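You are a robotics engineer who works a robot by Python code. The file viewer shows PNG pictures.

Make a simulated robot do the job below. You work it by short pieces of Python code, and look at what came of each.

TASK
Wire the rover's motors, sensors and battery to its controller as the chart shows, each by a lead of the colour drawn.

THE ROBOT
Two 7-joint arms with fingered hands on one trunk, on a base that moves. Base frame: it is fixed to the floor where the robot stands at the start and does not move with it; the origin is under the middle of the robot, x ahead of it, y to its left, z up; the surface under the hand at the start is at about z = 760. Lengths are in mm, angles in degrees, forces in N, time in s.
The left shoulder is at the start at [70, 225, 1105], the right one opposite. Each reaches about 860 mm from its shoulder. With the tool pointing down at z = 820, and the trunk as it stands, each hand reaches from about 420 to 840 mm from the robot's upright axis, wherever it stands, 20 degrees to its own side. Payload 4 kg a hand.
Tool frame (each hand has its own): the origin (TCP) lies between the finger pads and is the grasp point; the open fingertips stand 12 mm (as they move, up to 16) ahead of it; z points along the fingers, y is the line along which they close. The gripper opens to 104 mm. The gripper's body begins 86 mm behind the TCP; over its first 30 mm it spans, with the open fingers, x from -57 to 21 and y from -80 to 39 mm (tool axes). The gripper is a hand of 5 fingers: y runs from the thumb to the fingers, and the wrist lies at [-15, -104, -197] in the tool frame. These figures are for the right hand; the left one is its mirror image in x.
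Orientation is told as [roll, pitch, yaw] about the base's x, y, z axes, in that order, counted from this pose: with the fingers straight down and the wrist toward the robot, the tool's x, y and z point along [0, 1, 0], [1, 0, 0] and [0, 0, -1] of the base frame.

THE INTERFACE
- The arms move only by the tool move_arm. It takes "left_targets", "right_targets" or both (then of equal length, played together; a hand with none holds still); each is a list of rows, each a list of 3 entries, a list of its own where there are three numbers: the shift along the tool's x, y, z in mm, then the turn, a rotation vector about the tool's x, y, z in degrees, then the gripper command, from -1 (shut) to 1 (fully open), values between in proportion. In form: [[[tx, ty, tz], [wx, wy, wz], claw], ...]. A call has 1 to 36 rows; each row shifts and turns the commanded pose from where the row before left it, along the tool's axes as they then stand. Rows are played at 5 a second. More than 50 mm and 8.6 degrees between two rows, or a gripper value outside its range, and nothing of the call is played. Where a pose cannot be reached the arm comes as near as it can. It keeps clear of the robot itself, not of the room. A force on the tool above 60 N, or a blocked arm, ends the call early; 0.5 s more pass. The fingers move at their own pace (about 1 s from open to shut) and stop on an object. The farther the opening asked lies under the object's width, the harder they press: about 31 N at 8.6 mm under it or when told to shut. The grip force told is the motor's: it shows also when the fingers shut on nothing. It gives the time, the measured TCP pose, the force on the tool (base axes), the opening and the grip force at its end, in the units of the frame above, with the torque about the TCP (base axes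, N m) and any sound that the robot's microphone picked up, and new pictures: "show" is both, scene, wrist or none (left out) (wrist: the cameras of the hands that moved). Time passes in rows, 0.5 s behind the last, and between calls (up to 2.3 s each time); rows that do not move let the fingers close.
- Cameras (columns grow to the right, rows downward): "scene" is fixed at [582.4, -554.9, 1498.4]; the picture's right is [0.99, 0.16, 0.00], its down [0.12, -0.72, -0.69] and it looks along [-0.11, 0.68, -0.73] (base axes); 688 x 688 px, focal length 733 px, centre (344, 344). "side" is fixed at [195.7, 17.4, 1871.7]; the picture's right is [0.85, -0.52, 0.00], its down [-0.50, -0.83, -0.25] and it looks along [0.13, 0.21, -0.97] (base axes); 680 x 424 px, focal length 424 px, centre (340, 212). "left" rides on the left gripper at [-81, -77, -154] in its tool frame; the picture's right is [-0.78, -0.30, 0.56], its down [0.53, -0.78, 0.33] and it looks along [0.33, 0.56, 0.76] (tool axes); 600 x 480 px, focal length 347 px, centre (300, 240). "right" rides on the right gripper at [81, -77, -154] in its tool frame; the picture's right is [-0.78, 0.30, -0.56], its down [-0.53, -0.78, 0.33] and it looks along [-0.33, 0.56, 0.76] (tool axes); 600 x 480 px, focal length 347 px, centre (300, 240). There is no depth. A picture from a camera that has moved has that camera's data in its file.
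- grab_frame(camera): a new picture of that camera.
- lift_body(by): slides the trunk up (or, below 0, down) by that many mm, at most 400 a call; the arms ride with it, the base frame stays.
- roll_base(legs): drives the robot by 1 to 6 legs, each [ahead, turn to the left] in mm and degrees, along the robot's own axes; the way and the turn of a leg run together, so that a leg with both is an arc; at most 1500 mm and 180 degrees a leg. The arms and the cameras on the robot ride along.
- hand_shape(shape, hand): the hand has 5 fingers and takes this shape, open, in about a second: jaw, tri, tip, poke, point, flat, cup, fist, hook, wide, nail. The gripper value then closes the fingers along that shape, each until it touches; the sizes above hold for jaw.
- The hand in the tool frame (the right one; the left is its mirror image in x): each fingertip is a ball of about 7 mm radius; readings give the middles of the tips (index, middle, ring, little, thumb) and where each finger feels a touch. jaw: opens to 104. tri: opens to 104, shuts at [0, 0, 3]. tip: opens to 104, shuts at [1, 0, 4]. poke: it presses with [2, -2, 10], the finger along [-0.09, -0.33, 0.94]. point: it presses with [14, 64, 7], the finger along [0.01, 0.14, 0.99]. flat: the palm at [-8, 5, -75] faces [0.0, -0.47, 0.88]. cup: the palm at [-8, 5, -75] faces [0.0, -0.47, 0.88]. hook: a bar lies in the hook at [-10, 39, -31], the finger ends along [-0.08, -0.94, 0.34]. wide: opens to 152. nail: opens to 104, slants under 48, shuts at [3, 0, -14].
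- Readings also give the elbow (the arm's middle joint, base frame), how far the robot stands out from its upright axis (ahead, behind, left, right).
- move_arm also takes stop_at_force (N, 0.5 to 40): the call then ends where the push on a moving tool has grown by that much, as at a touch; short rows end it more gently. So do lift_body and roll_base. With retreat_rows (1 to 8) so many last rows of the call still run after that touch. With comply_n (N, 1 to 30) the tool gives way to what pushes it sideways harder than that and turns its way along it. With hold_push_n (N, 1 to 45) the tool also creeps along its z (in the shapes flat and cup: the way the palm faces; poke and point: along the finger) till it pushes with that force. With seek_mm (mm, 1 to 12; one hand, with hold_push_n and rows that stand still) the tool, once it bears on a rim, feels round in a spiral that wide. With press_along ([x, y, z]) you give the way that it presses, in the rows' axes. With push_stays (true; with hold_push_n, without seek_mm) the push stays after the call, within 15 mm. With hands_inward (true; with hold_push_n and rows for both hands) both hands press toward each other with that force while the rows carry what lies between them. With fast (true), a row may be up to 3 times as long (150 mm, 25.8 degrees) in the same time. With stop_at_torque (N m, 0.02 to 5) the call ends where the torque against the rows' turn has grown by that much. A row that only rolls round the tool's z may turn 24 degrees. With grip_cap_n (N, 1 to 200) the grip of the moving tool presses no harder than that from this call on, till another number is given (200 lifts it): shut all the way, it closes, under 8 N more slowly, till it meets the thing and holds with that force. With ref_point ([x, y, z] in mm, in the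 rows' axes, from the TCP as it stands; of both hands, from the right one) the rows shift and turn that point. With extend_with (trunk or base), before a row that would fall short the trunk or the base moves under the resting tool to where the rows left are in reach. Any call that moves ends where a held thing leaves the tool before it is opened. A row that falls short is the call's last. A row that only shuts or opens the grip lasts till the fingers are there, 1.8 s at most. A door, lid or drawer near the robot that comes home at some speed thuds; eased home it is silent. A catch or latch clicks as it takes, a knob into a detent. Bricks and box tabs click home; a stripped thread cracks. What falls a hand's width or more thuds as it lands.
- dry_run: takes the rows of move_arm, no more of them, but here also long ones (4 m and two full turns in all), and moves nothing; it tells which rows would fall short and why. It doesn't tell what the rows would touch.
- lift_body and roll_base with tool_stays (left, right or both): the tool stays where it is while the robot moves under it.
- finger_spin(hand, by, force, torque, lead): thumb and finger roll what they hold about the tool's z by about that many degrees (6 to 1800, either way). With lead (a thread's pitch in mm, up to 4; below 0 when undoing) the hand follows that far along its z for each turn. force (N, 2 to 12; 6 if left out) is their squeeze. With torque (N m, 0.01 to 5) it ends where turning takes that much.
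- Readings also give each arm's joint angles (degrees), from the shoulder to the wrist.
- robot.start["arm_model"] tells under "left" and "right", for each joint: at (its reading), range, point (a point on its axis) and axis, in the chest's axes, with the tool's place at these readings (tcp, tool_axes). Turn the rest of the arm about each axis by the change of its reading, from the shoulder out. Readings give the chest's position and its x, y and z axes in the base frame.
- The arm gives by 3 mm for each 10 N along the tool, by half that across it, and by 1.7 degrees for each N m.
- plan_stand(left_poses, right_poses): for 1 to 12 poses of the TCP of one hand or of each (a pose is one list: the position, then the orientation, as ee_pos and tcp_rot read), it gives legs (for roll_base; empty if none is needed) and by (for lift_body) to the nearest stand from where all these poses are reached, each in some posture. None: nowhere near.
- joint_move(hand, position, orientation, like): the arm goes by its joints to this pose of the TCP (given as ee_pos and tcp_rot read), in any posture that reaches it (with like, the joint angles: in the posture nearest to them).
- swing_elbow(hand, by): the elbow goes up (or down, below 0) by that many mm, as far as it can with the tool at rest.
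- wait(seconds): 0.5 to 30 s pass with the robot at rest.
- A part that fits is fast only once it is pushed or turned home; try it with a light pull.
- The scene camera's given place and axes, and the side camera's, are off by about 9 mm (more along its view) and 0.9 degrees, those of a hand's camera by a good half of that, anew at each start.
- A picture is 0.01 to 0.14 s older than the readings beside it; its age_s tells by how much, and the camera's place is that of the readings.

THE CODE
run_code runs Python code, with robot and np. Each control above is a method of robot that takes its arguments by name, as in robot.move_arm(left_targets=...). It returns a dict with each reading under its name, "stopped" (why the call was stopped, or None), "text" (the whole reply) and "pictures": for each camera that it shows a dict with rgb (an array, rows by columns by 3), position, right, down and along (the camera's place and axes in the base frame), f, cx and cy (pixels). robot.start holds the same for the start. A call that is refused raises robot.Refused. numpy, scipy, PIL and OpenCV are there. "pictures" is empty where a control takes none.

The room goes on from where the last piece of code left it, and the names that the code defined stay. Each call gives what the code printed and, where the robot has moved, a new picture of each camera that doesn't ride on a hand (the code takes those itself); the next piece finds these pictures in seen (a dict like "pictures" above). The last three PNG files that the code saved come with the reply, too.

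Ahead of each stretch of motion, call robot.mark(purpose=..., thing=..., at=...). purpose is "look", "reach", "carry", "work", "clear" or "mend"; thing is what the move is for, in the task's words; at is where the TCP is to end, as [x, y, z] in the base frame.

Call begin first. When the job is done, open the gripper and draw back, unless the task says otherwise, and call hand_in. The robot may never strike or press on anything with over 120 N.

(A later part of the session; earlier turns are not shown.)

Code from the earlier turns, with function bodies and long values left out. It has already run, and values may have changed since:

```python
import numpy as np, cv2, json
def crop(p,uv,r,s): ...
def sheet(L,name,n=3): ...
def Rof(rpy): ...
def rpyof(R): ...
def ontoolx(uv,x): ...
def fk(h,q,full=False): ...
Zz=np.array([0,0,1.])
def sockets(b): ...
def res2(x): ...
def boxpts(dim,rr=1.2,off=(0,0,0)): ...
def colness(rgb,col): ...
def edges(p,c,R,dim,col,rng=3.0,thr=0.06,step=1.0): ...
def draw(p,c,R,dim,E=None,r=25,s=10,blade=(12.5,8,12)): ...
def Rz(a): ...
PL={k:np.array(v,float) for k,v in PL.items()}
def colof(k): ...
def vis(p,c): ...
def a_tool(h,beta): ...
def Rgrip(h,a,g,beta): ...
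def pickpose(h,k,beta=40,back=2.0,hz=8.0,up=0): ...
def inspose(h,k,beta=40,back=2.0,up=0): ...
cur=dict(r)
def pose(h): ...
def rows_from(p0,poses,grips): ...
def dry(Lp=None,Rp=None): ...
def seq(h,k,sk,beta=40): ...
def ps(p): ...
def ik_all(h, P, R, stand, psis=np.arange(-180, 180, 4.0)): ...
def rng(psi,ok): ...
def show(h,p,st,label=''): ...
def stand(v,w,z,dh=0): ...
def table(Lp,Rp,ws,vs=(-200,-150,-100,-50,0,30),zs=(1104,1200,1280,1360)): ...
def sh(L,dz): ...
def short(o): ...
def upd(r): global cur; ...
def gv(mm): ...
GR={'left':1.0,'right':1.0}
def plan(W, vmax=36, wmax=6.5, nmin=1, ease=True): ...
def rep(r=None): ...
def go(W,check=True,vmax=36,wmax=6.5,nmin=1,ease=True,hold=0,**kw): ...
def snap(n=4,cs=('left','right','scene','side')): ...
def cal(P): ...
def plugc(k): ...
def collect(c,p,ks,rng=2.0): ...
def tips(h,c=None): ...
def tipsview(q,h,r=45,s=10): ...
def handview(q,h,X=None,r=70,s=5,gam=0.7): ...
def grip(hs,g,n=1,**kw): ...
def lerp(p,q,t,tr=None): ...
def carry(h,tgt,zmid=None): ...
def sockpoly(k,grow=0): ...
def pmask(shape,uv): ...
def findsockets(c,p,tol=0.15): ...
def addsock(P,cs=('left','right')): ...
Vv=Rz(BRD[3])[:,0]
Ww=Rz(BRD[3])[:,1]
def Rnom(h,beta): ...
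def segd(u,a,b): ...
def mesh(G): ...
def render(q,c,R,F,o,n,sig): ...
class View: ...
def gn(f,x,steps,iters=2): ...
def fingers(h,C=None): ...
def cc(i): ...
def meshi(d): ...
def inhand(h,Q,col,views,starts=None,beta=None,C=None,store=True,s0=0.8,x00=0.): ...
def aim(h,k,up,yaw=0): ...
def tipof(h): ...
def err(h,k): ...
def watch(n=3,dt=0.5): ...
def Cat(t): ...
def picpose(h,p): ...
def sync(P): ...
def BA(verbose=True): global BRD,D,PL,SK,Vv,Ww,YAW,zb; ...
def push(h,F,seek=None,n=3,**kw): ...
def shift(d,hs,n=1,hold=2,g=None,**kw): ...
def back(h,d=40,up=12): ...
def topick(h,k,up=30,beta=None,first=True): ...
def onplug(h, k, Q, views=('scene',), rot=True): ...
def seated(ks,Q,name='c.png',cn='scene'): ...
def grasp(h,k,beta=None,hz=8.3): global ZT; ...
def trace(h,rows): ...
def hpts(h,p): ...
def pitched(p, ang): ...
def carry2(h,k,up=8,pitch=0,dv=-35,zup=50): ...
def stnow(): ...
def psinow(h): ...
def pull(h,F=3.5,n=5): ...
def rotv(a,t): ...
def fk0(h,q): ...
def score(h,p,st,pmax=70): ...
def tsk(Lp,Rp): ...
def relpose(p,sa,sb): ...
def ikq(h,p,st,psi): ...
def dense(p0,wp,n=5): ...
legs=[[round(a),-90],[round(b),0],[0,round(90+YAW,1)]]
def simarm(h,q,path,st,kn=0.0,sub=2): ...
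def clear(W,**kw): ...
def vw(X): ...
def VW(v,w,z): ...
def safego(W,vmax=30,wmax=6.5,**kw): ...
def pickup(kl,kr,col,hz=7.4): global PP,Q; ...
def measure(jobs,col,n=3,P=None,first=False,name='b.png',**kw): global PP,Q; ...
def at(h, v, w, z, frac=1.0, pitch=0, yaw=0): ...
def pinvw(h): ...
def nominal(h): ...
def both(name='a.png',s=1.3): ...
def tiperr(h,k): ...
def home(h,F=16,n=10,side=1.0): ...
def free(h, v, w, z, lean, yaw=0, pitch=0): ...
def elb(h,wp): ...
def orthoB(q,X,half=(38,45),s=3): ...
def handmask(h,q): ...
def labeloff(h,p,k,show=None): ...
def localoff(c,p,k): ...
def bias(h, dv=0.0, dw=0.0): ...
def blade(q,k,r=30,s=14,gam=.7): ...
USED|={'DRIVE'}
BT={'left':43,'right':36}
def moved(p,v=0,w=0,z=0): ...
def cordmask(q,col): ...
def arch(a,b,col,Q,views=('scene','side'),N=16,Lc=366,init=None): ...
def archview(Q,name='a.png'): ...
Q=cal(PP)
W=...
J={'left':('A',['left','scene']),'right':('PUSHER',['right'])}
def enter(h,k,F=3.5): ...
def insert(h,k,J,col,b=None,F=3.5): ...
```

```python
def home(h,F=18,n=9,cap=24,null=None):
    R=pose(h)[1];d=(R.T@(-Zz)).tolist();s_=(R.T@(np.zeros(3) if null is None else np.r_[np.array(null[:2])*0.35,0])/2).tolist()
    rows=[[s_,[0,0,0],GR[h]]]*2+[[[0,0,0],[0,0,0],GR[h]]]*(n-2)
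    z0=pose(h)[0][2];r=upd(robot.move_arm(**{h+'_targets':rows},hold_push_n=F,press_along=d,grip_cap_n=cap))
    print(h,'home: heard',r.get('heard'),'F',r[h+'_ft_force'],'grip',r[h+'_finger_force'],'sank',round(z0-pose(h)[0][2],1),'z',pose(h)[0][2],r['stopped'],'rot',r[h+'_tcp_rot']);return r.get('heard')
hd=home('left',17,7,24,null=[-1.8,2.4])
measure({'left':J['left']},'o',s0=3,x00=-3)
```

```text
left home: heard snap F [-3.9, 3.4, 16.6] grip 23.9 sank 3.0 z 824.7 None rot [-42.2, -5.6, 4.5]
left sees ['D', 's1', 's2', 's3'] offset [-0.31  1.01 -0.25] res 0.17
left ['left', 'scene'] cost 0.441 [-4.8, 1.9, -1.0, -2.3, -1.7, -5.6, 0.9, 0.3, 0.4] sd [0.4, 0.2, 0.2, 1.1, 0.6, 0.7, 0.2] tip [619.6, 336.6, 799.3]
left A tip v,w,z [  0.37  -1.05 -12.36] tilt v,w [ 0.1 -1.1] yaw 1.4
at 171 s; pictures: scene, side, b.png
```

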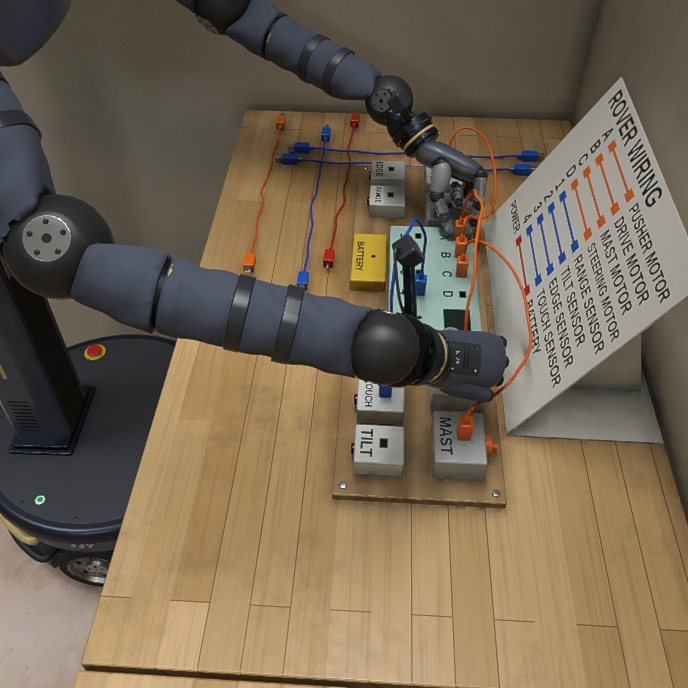

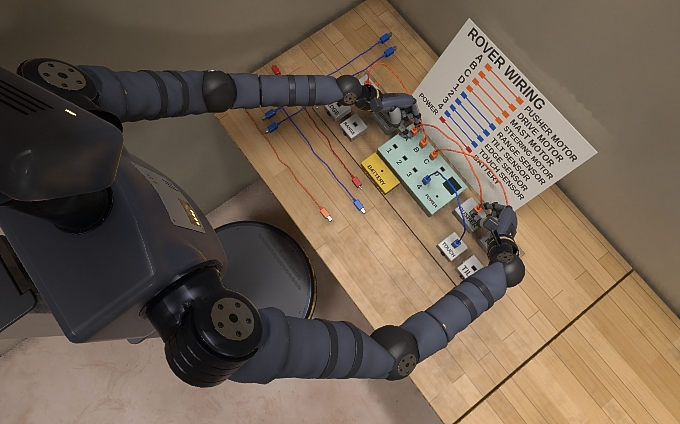

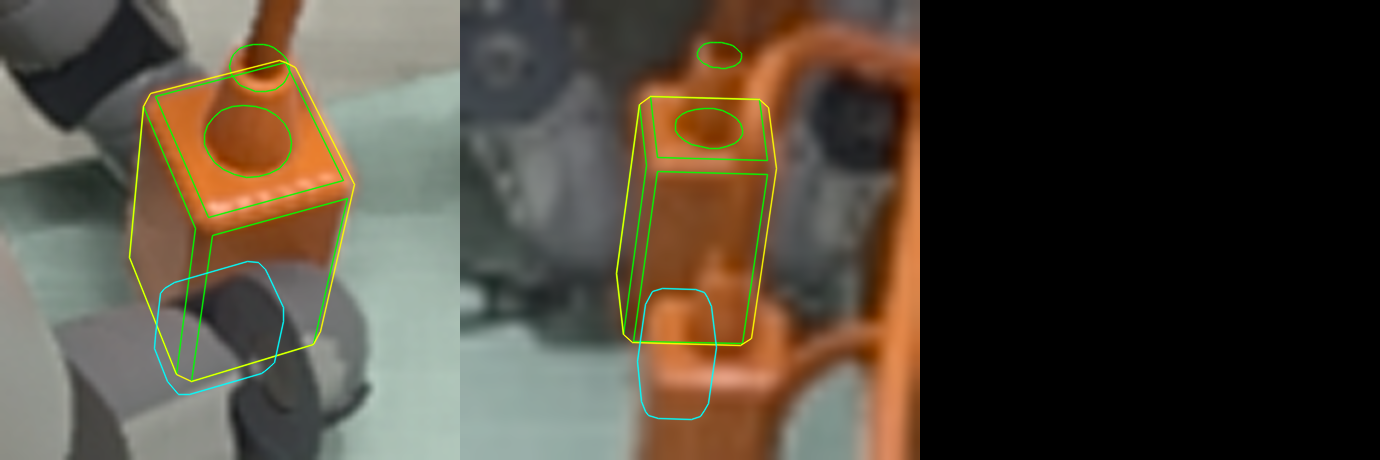

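```python
import inspect
robot.mark(purpose='work',thing='orange lead plug in socket A (light pull check)',at=pose('left')[0].tolist())
pull('left',2.2,6);USED.add('A')
measure({'right':J['right']},'o',s0=1.5)
print(tiperr('right','PUSHER'),cur['right_finger_force'],cur['right_ft_force'])
```

```text
left pull: force [-0.7, 0.0, -5.3] [0.02, 0.72, 0.47] rose 4.3 None None
right sees ['D', 'POWER'] offset [1.02 0.09 0.01] res 0.17
right ['right'] cost 0.435 [-0.3, -0.9, -0.7, -2.7, -3.0, 4.1, 0.4] sd [0.9, 0.4, 0.2, 1.1, 0.7, 1.2, 0.2] tip [634.8, 72.4, 809.8]
right PUSHER tip v,w,z [ 1.94 -0.47  2.05] tilt v,w [ 2.2 -0.4] yaw 1.3
[ 1.93640284 -0.46807134  2.04880714] 6.2 [0.3, 0.0, 0.0]
at 172 s; pictures: scene, side, b.png
```

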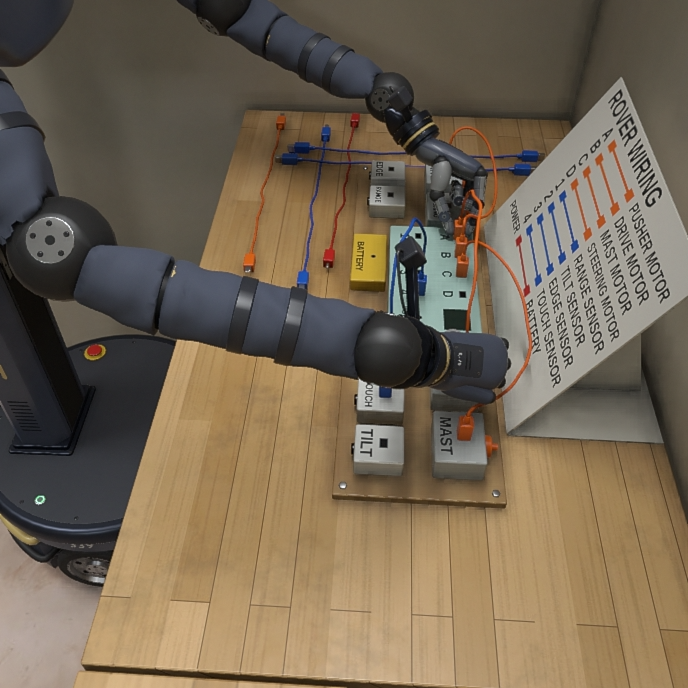

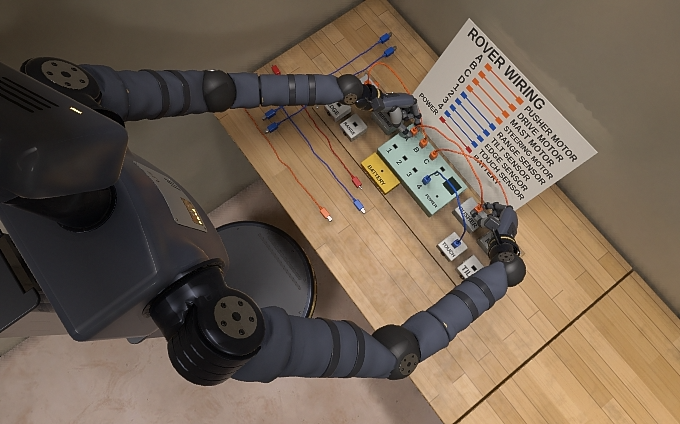

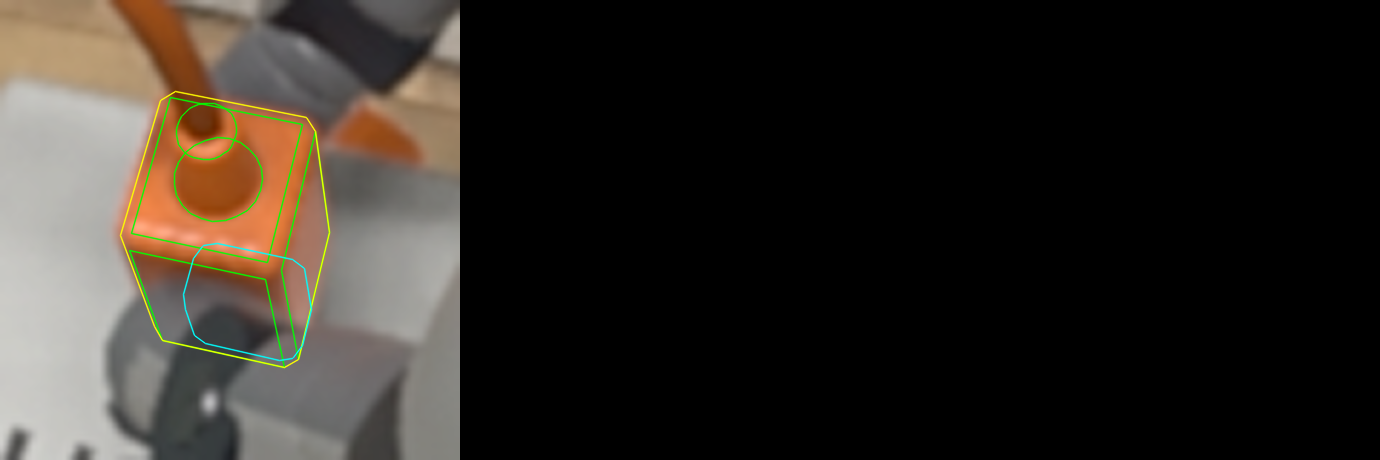

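```python
robot.mark(purpose='work',thing='orange lead plug into PUSHER motor socket',at=(pose('right')[0]-Zz*14).tolist())
ok=insert('right','PUSHER',J,'o');print(ok)
print(cur['left_ft_force'])
```

```text
t 174.1 stopped stopped in row 6 (right hand): the force on the tool changed by as much as was asked; the commanded pose now lies on the row's line, as far along as the tool got {"right joints allow a turn about the tool's z of": [90.0, -20.0], 'robot x, y, heading': [-54.7, 311.8, 6.3], 'chest position': [-52.7, 308.6, 1271.8], 'stopped in row 6 (right hand)': "the force on the tool changed by as much as was asked; the commanded pose now lies on the row's line, as far along as the tool got"}
  left [619.1, 339.4, 827.8] [-41.6, -5.0, 4.5] F [0.7, 0.9, -4.2] gap 7.9 23.8 q [41, 6, -49, 50, 56, -24, 26] el [214, 586, 1031] {'left_touch': [[-0.6, 5.8, 4.3], None, None, None, [-0.8, -9.5, 3.2]]}
  right [635.9, 69.9, 834.0] [38.6, 2.1, 4.1] F [-0.2, 0.8, 0.6] gap 8.3 12.8 q [40, 37, -36, 47, 97, -45, -12] el [246, -72, 1072] {'right_touch': [[0.0, 6.0, 4.6], None, None, None, [0.4, -9.6, 3.4]]}
right sees ['D', 'POWER'] offset [0.5  0.68 0.15] res 0.18
right ['right'] cost 0.393 [-0.1, -0.7, -0.9, -3.7, -2.6, 3.5, 0.6] sd [0.9, 0.3, 0.2, 1.2, 0.8, 1.4, 0.2] tip [632.8, 72.2, 805.6]
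right PUSHER tip v,w,z [-0.03 -0.49 -2.06] tilt v,w [1.5 0.1] yaw 2.3
ON THE RIM [-0.02619243 -0.48836682 -2.05575755]
t 191.3 stopped None {"right joints allow a turn about the tool's z of": [90.0, -20.0], 'the right tool went since the first touch': [0.6, 0.3, -3.8], 'robot x, y, heading': [-54.7, 311.8, 6.3], 'chest position': [-54.5, 309.9, 1271.7]}
  left [618.8, 339.8, 828.5] [-41.6, -5.1, 4.5] F [0.3, 1.5, -2.7] gap 6.5 23.6 q [41, 6, -49, 50, 56, -24, 26] el [214, 586, 1031] {'left_mean force': [1.25, 0.57, -2.67], 'left_touch': [[-0.8, 6.8, 3.9], None, None, None, [-0.6, -9.4, 2.8]]}
  right [636.2, 70.5, 828.7] [39.2, 2.3, 4.1] F [-1.0, 1.2, 7.3] gap 4.9 12.9 q [40, 34, -34, 43, 97, -46, -15] el [253, -61, 1070] {'right_mean force': [-0.37, -0.19, 6.1], 'right_touch': [[0.8, 4.9, 5.1], None, None, None, [0.5, -11.6, 4.7]]}
right sees ['D', 'POWER'] offset [ 0.62  0.1  -0.02] res 0.16
right ['right'] cost 0.292 [-0.6, -0.4, -1.1, -1.0, -4.8, 2.6, 0.8] sd [1.0, 0.4, 0.2, 1.4, 0.9, 1.5, 0.2] tip [633.5, 73.3, 798.1]
right PUSHER tip v,w,z [ 0.71  0.5  -9.59] tilt v,w [ 0.4 -1.5] yaw -0.4
NO SNAP
False
[0.3, 1.5, -2.7]
at 191 s; pictures: scene, side, a.png, b.png
```

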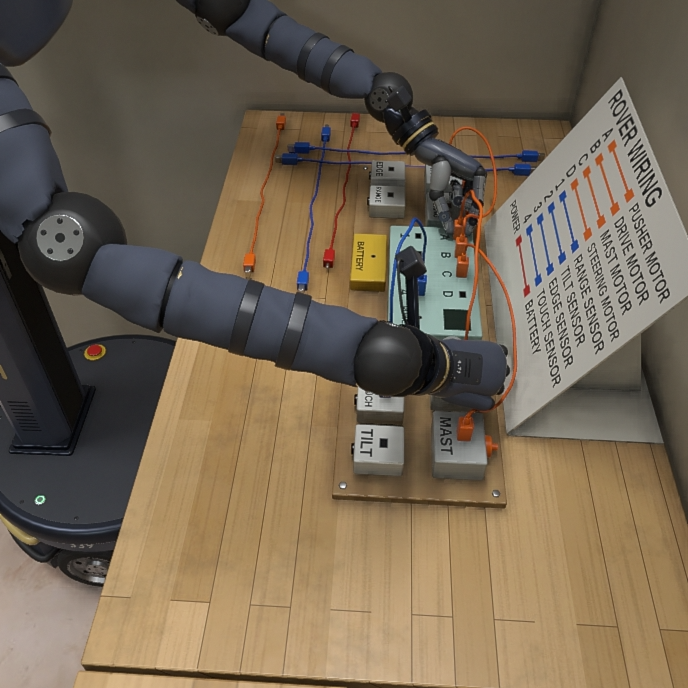

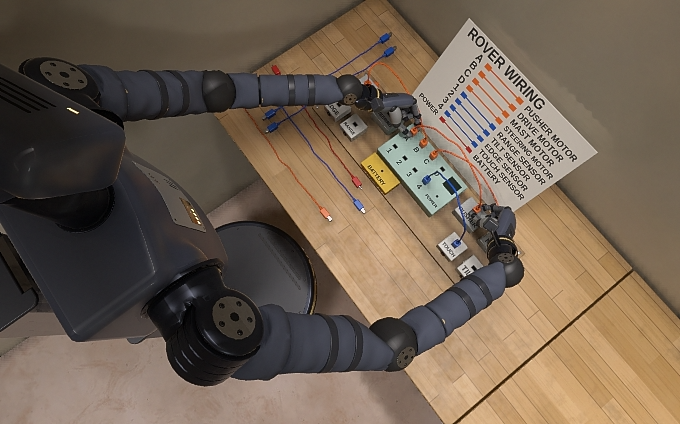

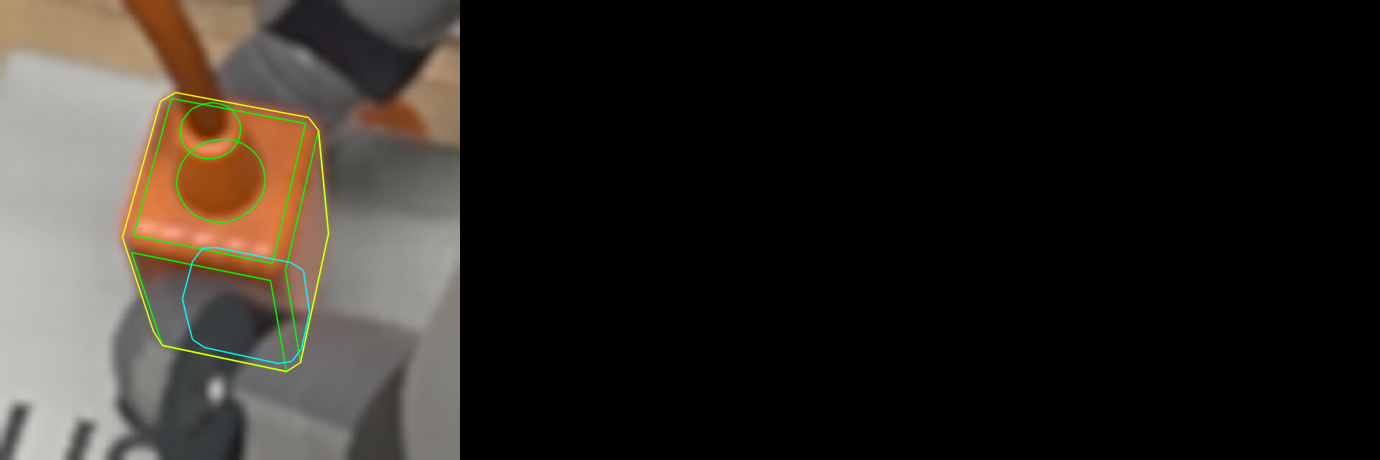

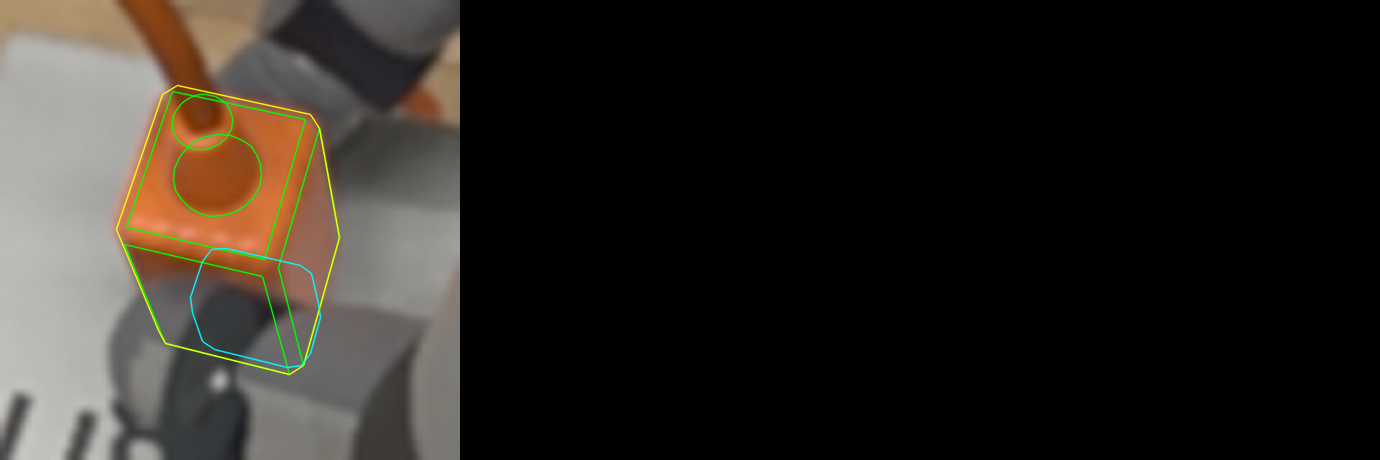

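```python
hd=home('right',17,n=8,cap=24)
measure({'right':J['right']},'o',s0=1.5)
```

```text
right home: heard snap F [-3.8, -0.3, 16.9] grip 23.9 sank 3.7 z 824.8 None rot [39.2, 2.0, 4.2]
right sees ['D', 'POWER'] offset [0.03 0.45 0.11] res 0.14
right ['right'] cost 0.343 [-0.9, -0.3, -1.0, -0.8, -2.9, 1.8, 0.8] sd [1.0, 0.4, 0.2, 1.2, 0.9, 1.5, 0.2] tip [633.2, 72.6, 796.2]
right PUSHER tip v,w,z [  0.36  -0.2  -11.49] tilt v,w [-0.2  0.5] yaw -0.5
at 193 s; pictures: scene, side, b.png
```

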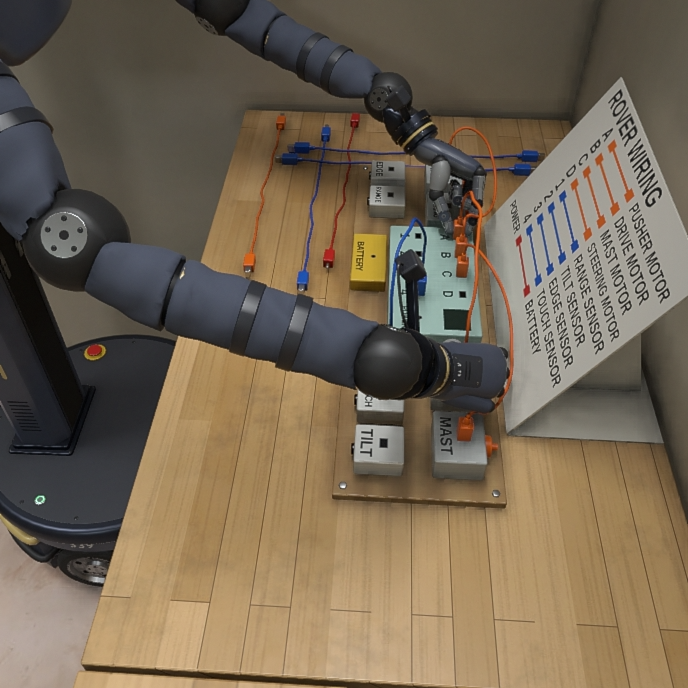

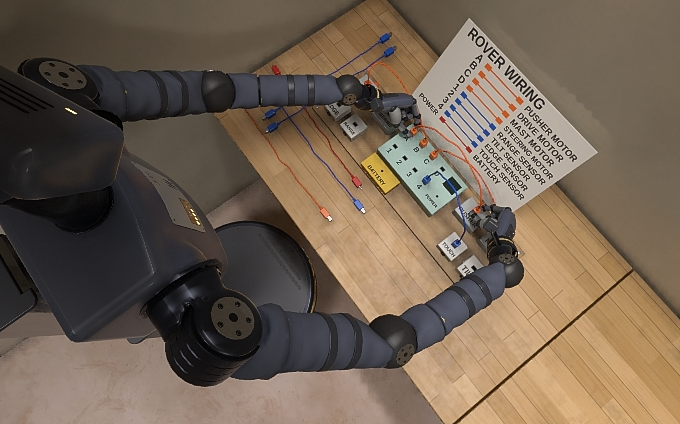

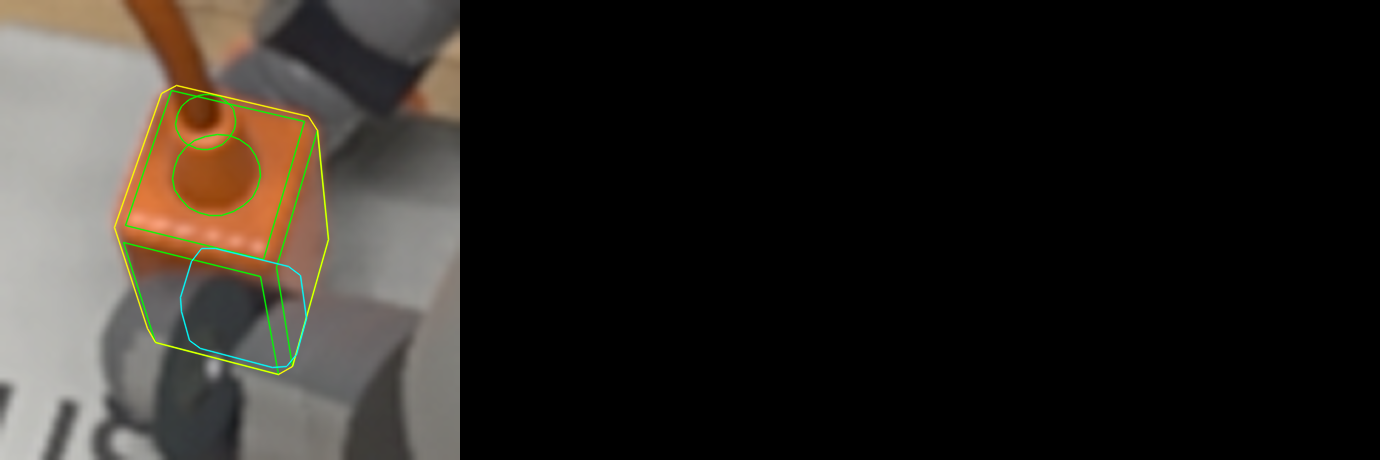

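```python
robot.mark(purpose='work',thing='orange lead plug in PUSHER socket (light pull check)',at=pose('right')[0].tolist())
pull('right',2.2,6);USED.add('PUSHER')
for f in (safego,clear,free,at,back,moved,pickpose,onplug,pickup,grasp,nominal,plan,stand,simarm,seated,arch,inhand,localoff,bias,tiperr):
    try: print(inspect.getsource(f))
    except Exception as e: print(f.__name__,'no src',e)
```

```text
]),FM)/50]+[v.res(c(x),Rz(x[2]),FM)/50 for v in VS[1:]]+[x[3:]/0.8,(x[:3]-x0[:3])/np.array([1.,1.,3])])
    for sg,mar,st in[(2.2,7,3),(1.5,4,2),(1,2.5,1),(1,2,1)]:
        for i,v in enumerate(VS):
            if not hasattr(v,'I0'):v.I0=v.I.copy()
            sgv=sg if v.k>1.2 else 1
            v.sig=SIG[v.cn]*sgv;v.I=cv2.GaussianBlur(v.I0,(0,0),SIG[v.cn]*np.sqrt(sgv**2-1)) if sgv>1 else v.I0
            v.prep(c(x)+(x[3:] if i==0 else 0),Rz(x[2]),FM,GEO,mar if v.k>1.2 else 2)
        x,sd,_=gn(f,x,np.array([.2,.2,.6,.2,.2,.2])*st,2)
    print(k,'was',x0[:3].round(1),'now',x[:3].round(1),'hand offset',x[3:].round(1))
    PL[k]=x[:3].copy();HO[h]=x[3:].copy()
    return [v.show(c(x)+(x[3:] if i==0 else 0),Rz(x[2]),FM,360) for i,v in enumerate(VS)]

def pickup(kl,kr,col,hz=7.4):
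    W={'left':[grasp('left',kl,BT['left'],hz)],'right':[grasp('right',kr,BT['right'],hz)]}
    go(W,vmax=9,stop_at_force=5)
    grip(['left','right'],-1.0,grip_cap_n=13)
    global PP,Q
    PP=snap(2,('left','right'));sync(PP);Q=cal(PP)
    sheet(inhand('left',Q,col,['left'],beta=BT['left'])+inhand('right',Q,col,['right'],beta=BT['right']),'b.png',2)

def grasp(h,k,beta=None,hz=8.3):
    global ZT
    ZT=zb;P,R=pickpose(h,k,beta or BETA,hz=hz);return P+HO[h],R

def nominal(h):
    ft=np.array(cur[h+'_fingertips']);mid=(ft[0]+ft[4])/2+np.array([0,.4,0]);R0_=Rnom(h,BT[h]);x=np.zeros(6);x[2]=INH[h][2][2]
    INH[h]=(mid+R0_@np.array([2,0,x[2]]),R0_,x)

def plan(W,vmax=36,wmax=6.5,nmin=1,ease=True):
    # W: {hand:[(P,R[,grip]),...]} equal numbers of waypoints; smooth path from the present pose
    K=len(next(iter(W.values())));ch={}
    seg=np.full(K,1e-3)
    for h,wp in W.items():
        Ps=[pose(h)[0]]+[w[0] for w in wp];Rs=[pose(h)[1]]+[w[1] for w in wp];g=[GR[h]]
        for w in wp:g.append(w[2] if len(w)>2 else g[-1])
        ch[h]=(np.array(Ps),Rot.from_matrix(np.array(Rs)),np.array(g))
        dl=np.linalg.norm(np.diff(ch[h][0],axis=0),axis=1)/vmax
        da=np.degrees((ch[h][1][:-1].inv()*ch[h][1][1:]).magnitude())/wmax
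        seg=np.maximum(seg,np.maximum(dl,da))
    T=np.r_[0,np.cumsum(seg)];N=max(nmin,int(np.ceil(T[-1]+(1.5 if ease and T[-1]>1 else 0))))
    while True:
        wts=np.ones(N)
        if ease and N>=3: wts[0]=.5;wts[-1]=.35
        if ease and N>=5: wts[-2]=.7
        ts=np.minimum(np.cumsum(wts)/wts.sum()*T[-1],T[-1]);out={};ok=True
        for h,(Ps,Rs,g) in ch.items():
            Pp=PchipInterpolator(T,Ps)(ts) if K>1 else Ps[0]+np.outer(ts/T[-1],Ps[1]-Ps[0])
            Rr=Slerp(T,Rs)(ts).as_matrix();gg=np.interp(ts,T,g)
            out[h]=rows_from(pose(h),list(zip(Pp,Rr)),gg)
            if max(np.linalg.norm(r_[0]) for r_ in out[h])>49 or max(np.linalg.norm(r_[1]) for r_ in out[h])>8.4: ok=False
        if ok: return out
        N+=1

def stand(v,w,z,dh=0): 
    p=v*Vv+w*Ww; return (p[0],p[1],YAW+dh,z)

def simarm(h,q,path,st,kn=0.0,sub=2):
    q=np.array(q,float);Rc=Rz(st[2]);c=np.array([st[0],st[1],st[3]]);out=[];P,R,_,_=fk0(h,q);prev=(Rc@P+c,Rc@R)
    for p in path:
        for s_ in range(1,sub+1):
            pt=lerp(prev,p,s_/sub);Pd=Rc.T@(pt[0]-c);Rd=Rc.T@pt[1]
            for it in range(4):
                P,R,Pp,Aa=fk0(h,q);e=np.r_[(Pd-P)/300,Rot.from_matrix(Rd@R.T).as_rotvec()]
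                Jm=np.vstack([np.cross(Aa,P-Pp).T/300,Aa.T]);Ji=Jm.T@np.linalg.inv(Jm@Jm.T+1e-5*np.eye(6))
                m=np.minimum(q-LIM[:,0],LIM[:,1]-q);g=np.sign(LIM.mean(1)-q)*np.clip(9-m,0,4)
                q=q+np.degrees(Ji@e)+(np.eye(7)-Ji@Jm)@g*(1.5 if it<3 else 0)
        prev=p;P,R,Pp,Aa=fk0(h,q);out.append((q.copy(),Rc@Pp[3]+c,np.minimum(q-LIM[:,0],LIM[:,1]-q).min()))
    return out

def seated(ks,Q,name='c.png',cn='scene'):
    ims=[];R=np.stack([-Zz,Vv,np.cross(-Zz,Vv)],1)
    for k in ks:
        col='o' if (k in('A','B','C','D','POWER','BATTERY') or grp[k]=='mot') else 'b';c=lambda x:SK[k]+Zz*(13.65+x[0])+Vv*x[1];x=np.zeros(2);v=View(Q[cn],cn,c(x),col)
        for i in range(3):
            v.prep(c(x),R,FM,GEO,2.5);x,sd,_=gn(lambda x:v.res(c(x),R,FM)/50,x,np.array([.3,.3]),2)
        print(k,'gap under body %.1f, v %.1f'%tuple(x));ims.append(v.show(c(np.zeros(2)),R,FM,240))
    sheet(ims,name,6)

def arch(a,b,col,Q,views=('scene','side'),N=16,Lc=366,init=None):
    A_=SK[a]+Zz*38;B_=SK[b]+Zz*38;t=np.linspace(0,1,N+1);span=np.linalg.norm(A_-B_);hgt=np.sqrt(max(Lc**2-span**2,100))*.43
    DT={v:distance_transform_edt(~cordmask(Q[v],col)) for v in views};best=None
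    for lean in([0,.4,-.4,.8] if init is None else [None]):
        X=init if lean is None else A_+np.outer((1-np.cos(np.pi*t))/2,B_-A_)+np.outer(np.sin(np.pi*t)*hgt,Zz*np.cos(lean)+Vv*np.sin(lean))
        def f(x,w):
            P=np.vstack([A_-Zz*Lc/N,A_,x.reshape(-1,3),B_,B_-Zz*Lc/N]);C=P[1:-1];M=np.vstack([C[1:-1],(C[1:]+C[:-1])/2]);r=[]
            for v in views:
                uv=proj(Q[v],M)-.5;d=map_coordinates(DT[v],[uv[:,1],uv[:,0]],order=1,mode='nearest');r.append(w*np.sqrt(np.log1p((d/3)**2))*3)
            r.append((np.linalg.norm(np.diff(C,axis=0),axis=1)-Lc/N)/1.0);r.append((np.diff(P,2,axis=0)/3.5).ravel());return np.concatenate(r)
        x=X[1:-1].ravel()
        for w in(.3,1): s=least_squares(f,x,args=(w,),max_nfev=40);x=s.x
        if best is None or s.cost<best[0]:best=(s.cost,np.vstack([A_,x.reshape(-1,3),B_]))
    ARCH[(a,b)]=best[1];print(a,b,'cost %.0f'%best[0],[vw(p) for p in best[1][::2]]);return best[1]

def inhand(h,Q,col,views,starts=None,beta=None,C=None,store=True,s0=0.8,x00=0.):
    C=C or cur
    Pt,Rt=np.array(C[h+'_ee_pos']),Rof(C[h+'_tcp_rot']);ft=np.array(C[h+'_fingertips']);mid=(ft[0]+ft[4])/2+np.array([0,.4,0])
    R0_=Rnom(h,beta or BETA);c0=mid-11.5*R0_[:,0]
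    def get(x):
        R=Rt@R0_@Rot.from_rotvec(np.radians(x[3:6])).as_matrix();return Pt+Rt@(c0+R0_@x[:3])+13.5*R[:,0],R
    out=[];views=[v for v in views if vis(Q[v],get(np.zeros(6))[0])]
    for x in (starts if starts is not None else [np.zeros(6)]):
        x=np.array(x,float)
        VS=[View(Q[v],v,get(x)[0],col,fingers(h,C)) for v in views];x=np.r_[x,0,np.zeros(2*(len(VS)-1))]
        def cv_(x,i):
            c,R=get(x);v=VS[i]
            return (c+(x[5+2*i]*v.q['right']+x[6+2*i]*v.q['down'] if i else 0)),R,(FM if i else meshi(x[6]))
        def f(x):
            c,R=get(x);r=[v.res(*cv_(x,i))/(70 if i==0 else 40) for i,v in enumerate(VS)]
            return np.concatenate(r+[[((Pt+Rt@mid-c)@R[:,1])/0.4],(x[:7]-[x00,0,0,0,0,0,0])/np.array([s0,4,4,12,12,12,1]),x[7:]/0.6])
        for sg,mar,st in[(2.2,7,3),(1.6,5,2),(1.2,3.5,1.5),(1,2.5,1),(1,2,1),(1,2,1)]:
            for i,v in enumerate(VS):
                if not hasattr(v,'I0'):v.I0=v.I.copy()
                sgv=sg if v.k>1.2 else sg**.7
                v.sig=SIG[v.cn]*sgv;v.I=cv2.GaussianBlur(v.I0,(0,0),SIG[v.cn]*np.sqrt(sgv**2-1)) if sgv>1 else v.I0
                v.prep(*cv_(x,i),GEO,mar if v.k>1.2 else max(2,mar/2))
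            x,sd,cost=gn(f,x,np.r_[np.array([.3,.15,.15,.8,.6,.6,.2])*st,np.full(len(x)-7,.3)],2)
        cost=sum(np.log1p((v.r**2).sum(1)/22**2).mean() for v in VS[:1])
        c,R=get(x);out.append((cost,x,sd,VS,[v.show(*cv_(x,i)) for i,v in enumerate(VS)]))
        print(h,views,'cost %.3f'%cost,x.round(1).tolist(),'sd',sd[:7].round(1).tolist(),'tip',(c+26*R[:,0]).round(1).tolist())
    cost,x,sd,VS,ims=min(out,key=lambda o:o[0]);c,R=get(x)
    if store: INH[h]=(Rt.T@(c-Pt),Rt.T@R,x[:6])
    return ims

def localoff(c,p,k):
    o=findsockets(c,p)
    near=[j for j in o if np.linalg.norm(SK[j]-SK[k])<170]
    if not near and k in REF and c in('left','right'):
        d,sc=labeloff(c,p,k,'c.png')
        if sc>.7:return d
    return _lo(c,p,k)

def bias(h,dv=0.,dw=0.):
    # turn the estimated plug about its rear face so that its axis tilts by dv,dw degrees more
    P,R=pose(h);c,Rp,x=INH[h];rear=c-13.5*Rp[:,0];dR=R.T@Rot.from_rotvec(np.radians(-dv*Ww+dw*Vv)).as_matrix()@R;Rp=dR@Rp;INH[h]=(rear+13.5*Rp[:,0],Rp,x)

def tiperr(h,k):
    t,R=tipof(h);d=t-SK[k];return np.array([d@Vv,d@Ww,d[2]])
at 195 s; pictures: scene, side
```

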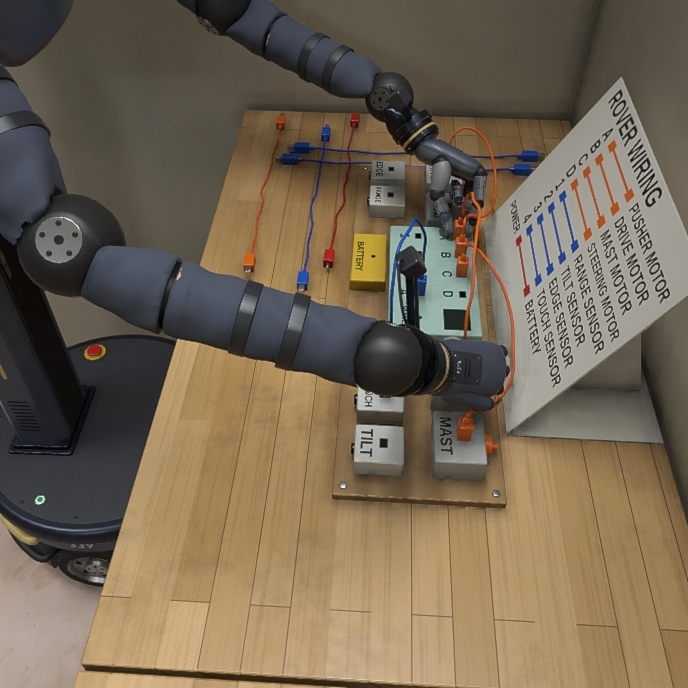

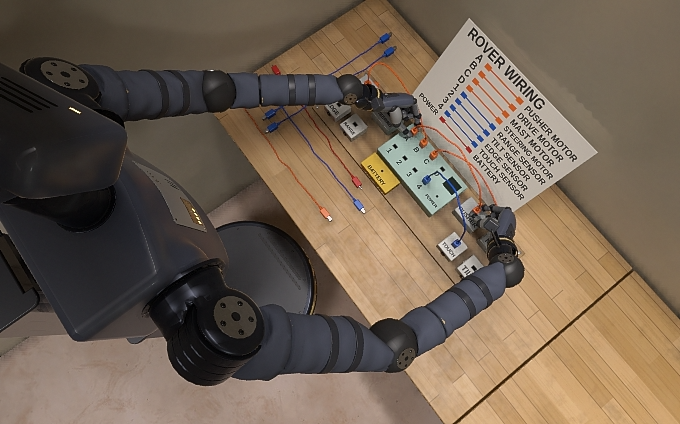

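```python
print(cur['right_ft_force'],cur['left_ft_force'],pose('right')[0],cur['text'][:1500])
```

```text
[-0.7, 1.6, -4.0] [-1.8, 0.0, 0.9] [636.8  70.8 828.2] t: 194.7
left_ee_pos: [619.3, 338.4, 827.8]
left_tcp_rot: [-41.6, -5.0, 4.5]
left_ft_force: [-1.8, 0.0, 0.9]
left_mean force: [-0.93, 0.44, -0.48]
left_torque: [0.03, 0.04, 0.02]
left_finger_gap: 6.4
left_finger_force: 24.0
left_shape: tip
left_fingertips: [[-0.9, 10.5, 5.4], [7.9, -1.8, -57.7], [24.8, -4.4, -66.1], [36.6, -5.7, -70.7], [-2.5, -14.7, 3.5]]
left_touch: [[-0.4, 6.9, 3.8], -, -, -, [-1.5, -9.4, 2.6]]
left_joint angles: [41.2, 6.1, -48.6, 50.1, 55.6, -23.8, 26.2]
left_elbow: [210.1, 587.1, 1031.9]
right_ee_pos: [636.8, 70.8, 828.2]
right_tcp_rot: [39.2, 2.4, 4.1]
right_ft_force: [-0.7, 1.6, -4.0]
right_mean force: [-0.4, 1.12, -0.74]
right_torque: [-0.03, -0.01, 0.01]
right_finger_gap: 1.0
right_finger_force: 24.3
right_shape: tip
right_fingertips: [[1.1, 9.0, 4.9], [-8.2, -2.6, -58.6], [-24.9, -4.1, -66.0], [-37.2, -4.8, -70.7], [-2.4, -15.4, 3.9]]
right_touch: [[1.6, 5.7, 4.9], -, -, -, [-2.7, -11.1, 4.0]]
right_joint angles: [39.8, 34.7, -33.7, 43.8, 96.0, -46.2, -14.1]
right_elbow: [251.1, -64.3, 1069.3]
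right joints allow a turn about the tool's z of: [90.0, -20.0]
trunk travel left (down, up): [-766.0, 174.0]
robot x, y, heading: [-54.7, 311.8, 6.3]
stands out: [713.0, 270.0, 326.0, 511.0]
chest position: [-53.0, 309.1, 1269.5]
chest axes: [[0.9935, 0.1136, -0.0005], [-0.1136, 0.9935, -0.0001], [0.0004, 0.0002, 1.0]]
at 195 s; pictures: none, as the robot has not moved
```

```python
ZT=761;BT={'left':37,'right':42}
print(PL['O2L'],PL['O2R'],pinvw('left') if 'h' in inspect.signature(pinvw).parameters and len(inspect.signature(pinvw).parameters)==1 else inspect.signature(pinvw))
g=gv(24)
pl,pr=pose('left'),pose('right')
hl=pickpose('left','O2L',BT['left'],hz=7.4,up=28);hr=pickpose('right','O2R',BT['right'],hz=7.4,up=28)
W={'left':[moved(pl,-4,22,22),free('left',610,335,868,36,6,14),free('left',560,380,885,26,15,32),free('left',470,470,900,0,15,32),free('left',385,585,875,-32,8,16),hl+(g,)],
   'right':[moved(pr,-14,-9,32),free('right',592,-15,876,38),free('right',590,-52,928,34),free('right',510,-62,938,22),free('right',390,90,900,-15),hr+(g,)]}
print(clear(W,vmax=30,wmax=6.5))
```

```text
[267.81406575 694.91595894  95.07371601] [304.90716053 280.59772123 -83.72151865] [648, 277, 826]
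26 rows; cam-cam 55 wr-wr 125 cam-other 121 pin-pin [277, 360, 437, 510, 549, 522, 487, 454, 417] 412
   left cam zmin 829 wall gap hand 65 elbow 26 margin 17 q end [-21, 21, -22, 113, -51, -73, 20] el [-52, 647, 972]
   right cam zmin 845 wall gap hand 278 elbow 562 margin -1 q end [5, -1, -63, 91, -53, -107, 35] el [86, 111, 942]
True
at 195 s; pictures: scene, side
```

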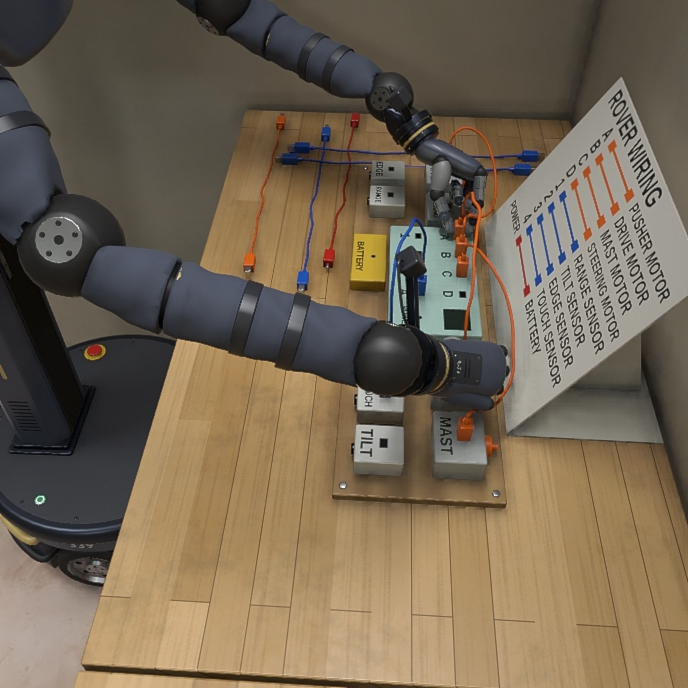

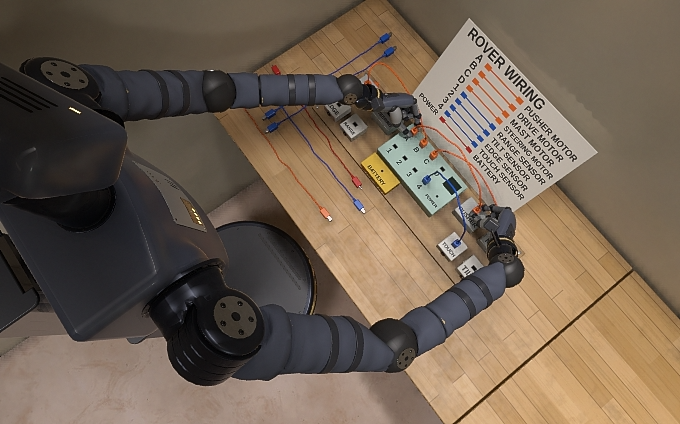

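```python
print(stnow(),vw(np.r_[stnow()[:2],0]),legs)
def table(h,p,st):
    k=ik_all(h,*p,st,np.arange(-30,91,15.))
    if k is None: print(h,'out');return
    b=np.argmin(k['q'][0,:,5])
    for i in range(len(k['psi'])): print('  ',h,k['psi'][i],k['q'][i,b].round().astype(int).tolist(),'m',round(k['m'][i,b]),'el',vw(k['el'][i]),'r',round(np.hypot(*k['elc'][i,:2])))
gl=pickpose('left','O2L',BT['left'],hz=7.4);gr=pickpose('right','O2R',BT['right'],hz=7.4)
for dv in (0,-100):
    st=stand(-25+dv,314,1271,0.95);print('stand',dv)
    table('left',gl,st);table('right',gr,st)
```

```text
(-53.0, 309.1, 6.3, 1269.5) [-24, 313, 0] [[-81, -90], [-256, 0], [0, np.float64(95.3)]]
stand 0
   left -30.0 [-23, -20, 11, 107, -65, -33, -3] m 3 el [-63, 431, 977] r 123
   left -15.0 [-25, -8, 1, 107, -64, -44, 5] m 15 el [-77, 493, 966] r 186
   left 0.0 [-24, 4, -8, 107, -60, -55, 13] m 27 el [-76, 556, 962] r 248
   left 15.0 [-21, 15, -18, 107, -55, -66, 21] m 37 el [-60, 618, 966] r 306
   left 30.0 [-16, 26, -29, 107, -50, -76, 28] m 37 el [-30, 673, 977] r 359
   left 45.0 [-9, 35, -43, 107, -43, -84, 37] m 31 el [11, 719, 994] r 406
   left 60.0 [3, 43, -59, 107, -34, -92, 47] m 23 el [62, 751, 1017] r 446
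   left 75.0 [18, 47, -80, 107, -25, -98, 58] m 17 el [117, 768, 1044] r 476
   left 90.0 [36, 47, -102, 107, -14, -102, 70] m 13 el [174, 769, 1072] r 496
   right -30.0 [-13, -16, -38, 85, -79, -81, 29] m 7 el [-10, 190, 961] r 125
   right -15.0 [-6, -8, -48, 85, -68, -91, 32] m 15 el [25, 153, 947] r 168
   right 0.0 [2, -3, -59, 85, -57, -101, 37] m 14 el [67, 123, 943] r 212
   right 15.0 [10, 2, -70, 85, -44, -109, 44] m 6 el [115, 101, 947] r 255
   right 30.0 [20, 4, -82, 85, -30, -115, 53] m 0 el [165, 89, 961] r 294
   right 45.0 [30, 4, -94, 85, -14, -119, 64] m -4 el [212, 88, 984] r 328
   right 60.0 [40, 3, -106, 85, 2, -120, 76] m -5 el [255, 97, 1013] r 354
   right 75.0 [49, -1, -117, 85, 19, -118, 87] m -3 el [290, 117, 1047] r 371
   right 90.0 [57, -6, -128, 85, 34, -113, 98] m 2 el [315, 146, 1083] r 379
stand -100
   left -30.0 [-5, -20, 16, 94, -66, -35, -8] m 3 el [-67, 431, 959] r 130
   left -15.0 [-7, -10, 5, 94, -62, -45, 0] m 13 el [-80, 485, 946] r 177
   left 0.0 [-7, 1, -6, 94, -57, -55, 7] m 24 el [-81, 542, 941] r 232
   left 15.0 [-5, 11, -17, 94, -51, -64, 15] m 34 el [-70, 598, 946] r 289
   left 30.0 [-1, 21, -29, 94, -44, -72, 23] m 43 el [-48, 649, 959] r 344
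   left 45.0 [6, 30, -42, 94, -36, -80, 32] m 35 el [-16, 692, 980] r 393
   left 60.0 [16, 36, -58, 94, -28, -86, 41] m 29 el [23, 724, 1008] r 435
   left 75.0 [28, 40, -77, 94, -18, -90, 52] m 25 el [66, 742, 1041] r 468
   left 90.0 [42, 41, -96, 94, -8, -92, 63] m 23 el [112, 745, 1075] r 492
   right -30.0 [0, -24, -24, 72, -81, -72, 26] m -1 el [-38, 232, 973] r 119
   right -15.0 [4, -17, -35, 72, -69, -81, 28] m 6 el [-15, 196, 960] r 161
   right 0.0 [10, -10, -46, 72, -58, -89, 32] m 13 el [15, 163, 955] r 206
   right 15.0 [16, -5, -57, 72, -46, -96, 38] m 18 el [51, 136, 960] r 250
   right 30.0 [24, -1, -69, 72, -32, -102, 45] m 13 el [89, 116, 973] r 291
   right 45.0 [32, 1, -82, 72, -18, -106, 54] m 9 el [127, 105, 993] r 327
   right 60.0 [41, 2, -94, 72, -4, -107, 63] m 8 el [163, 104, 1020] r 357
   right 75.0 [49, 0, -107, 72, 11, -107, 72] m 8 el [195, 113, 1051] r 378
   right 90.0 [57, -3, -119, 72, 25, -104, 81] m 11 el [219, 130, 1085] r 390
at 195 s; pictures: none, as the robot has not moved
```

```python
W={'left':[moved(pl,-4,22,22),free('left',610,335,868,36,6,14),free('left',560,380,885,26,15,32),free('left',480,465,895,2,17,34)+(g,)],
   'right':[moved(pr,-14,-9,32),free('right',592,-15,876,38),free('right',590,-52,928,34),free('right',500,-60,938,20)+(g,)]}
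assert clear(W,vmax=28,wmax=6.5)
robot.mark(purpose='clear',thing='orange lead A–PUSHER',at=W['left'][-1][0].tolist())
grip(['left','right'],gv(26))
go(W,check=False,vmax=28,wmax=6.5,stop_at_force=None) if False else go(W,check=False,vmax=28,wmax=6.5)
print(psinow('left'),psinow('right'),vw(np.array(cur['left_elbow'])))
```

```text
13 rows; cam-cam 361 wr-wr 557 cam-other 403 pin-pin [275, 298, 325, 351, 376, 401, 425, 447, 468, 488, 508, 522, 528] 528
   left cam zmin 1002 wall gap hand 204 elbow 61 margin 25 q end [-13, 2, -18, 117, -39, -43, 51] el [-12, 545, 944]
   right cam zmin 1024 wall gap hand 735 elbow 770 margin 44 q end [20, 75, -34, 100, 79, -38, 23] el [103, -226, 1185]
t 196.8 stopped None {"left joints allow a turn about the tool's z of": [0.0, -80.0], "right joints allow a turn about the tool's z of": [90.0, -20.0], 'robot x, y, heading': [-54.6, 311.8, 6.3], 'chest position': [-53.4, 308.8, 1269.5]}
  left [619.4, 338.2, 827.8] [-41.6, -5.1, 4.5] F [-0.8, -0.5, -0.7] gap 27.9 0.1 q [41, 6, -49, 50, 56, -24, 26] el [216, 584, 1034] {'left_mean force': [-0.66, 0.22, -0.23]}
  right [637.0, 70.6, 828.4] [39.1, 2.6, 4.2] F [-0.2, 0.4, 0.5] gap 28.2 0.1 q [40, 35, -34, 44, 96, -46, -14] el [251, -66, 1070] {'right_mean force': [-0.47, 0.44, -0.15]}
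t 200.1 stopped None {"left joints allow a turn about the tool's z of": [120.0, -30.0], "right joints allow a turn about the tool's z of": [170.0, -160.0], 'robot x, y, heading': [-54.7, 311.8, 6.3], 'chest position': [-53.2, 308.9, 1269.6]}
  left [432.2, 509.3, 898.1] [-13.2, -32.2, 25.7] F [0.3, -0.3, -0.2] gap 23.0 0.1 q [-7, 14, -28, 117, -42, -51, 65] el [-40, 608, 946] {}
  right [502.9, -15.5, 941.9] [20.1, -0.3, 5.1] F [-0.9, -0.5, 0.6] gap 26.0 0.1 q [18, 76, -34, 100, 79, -37, 24] el [123, -216, 1190] {}
12.0 88.0 [17, 609, 946]
at 200 s; pictures: scene, side
```

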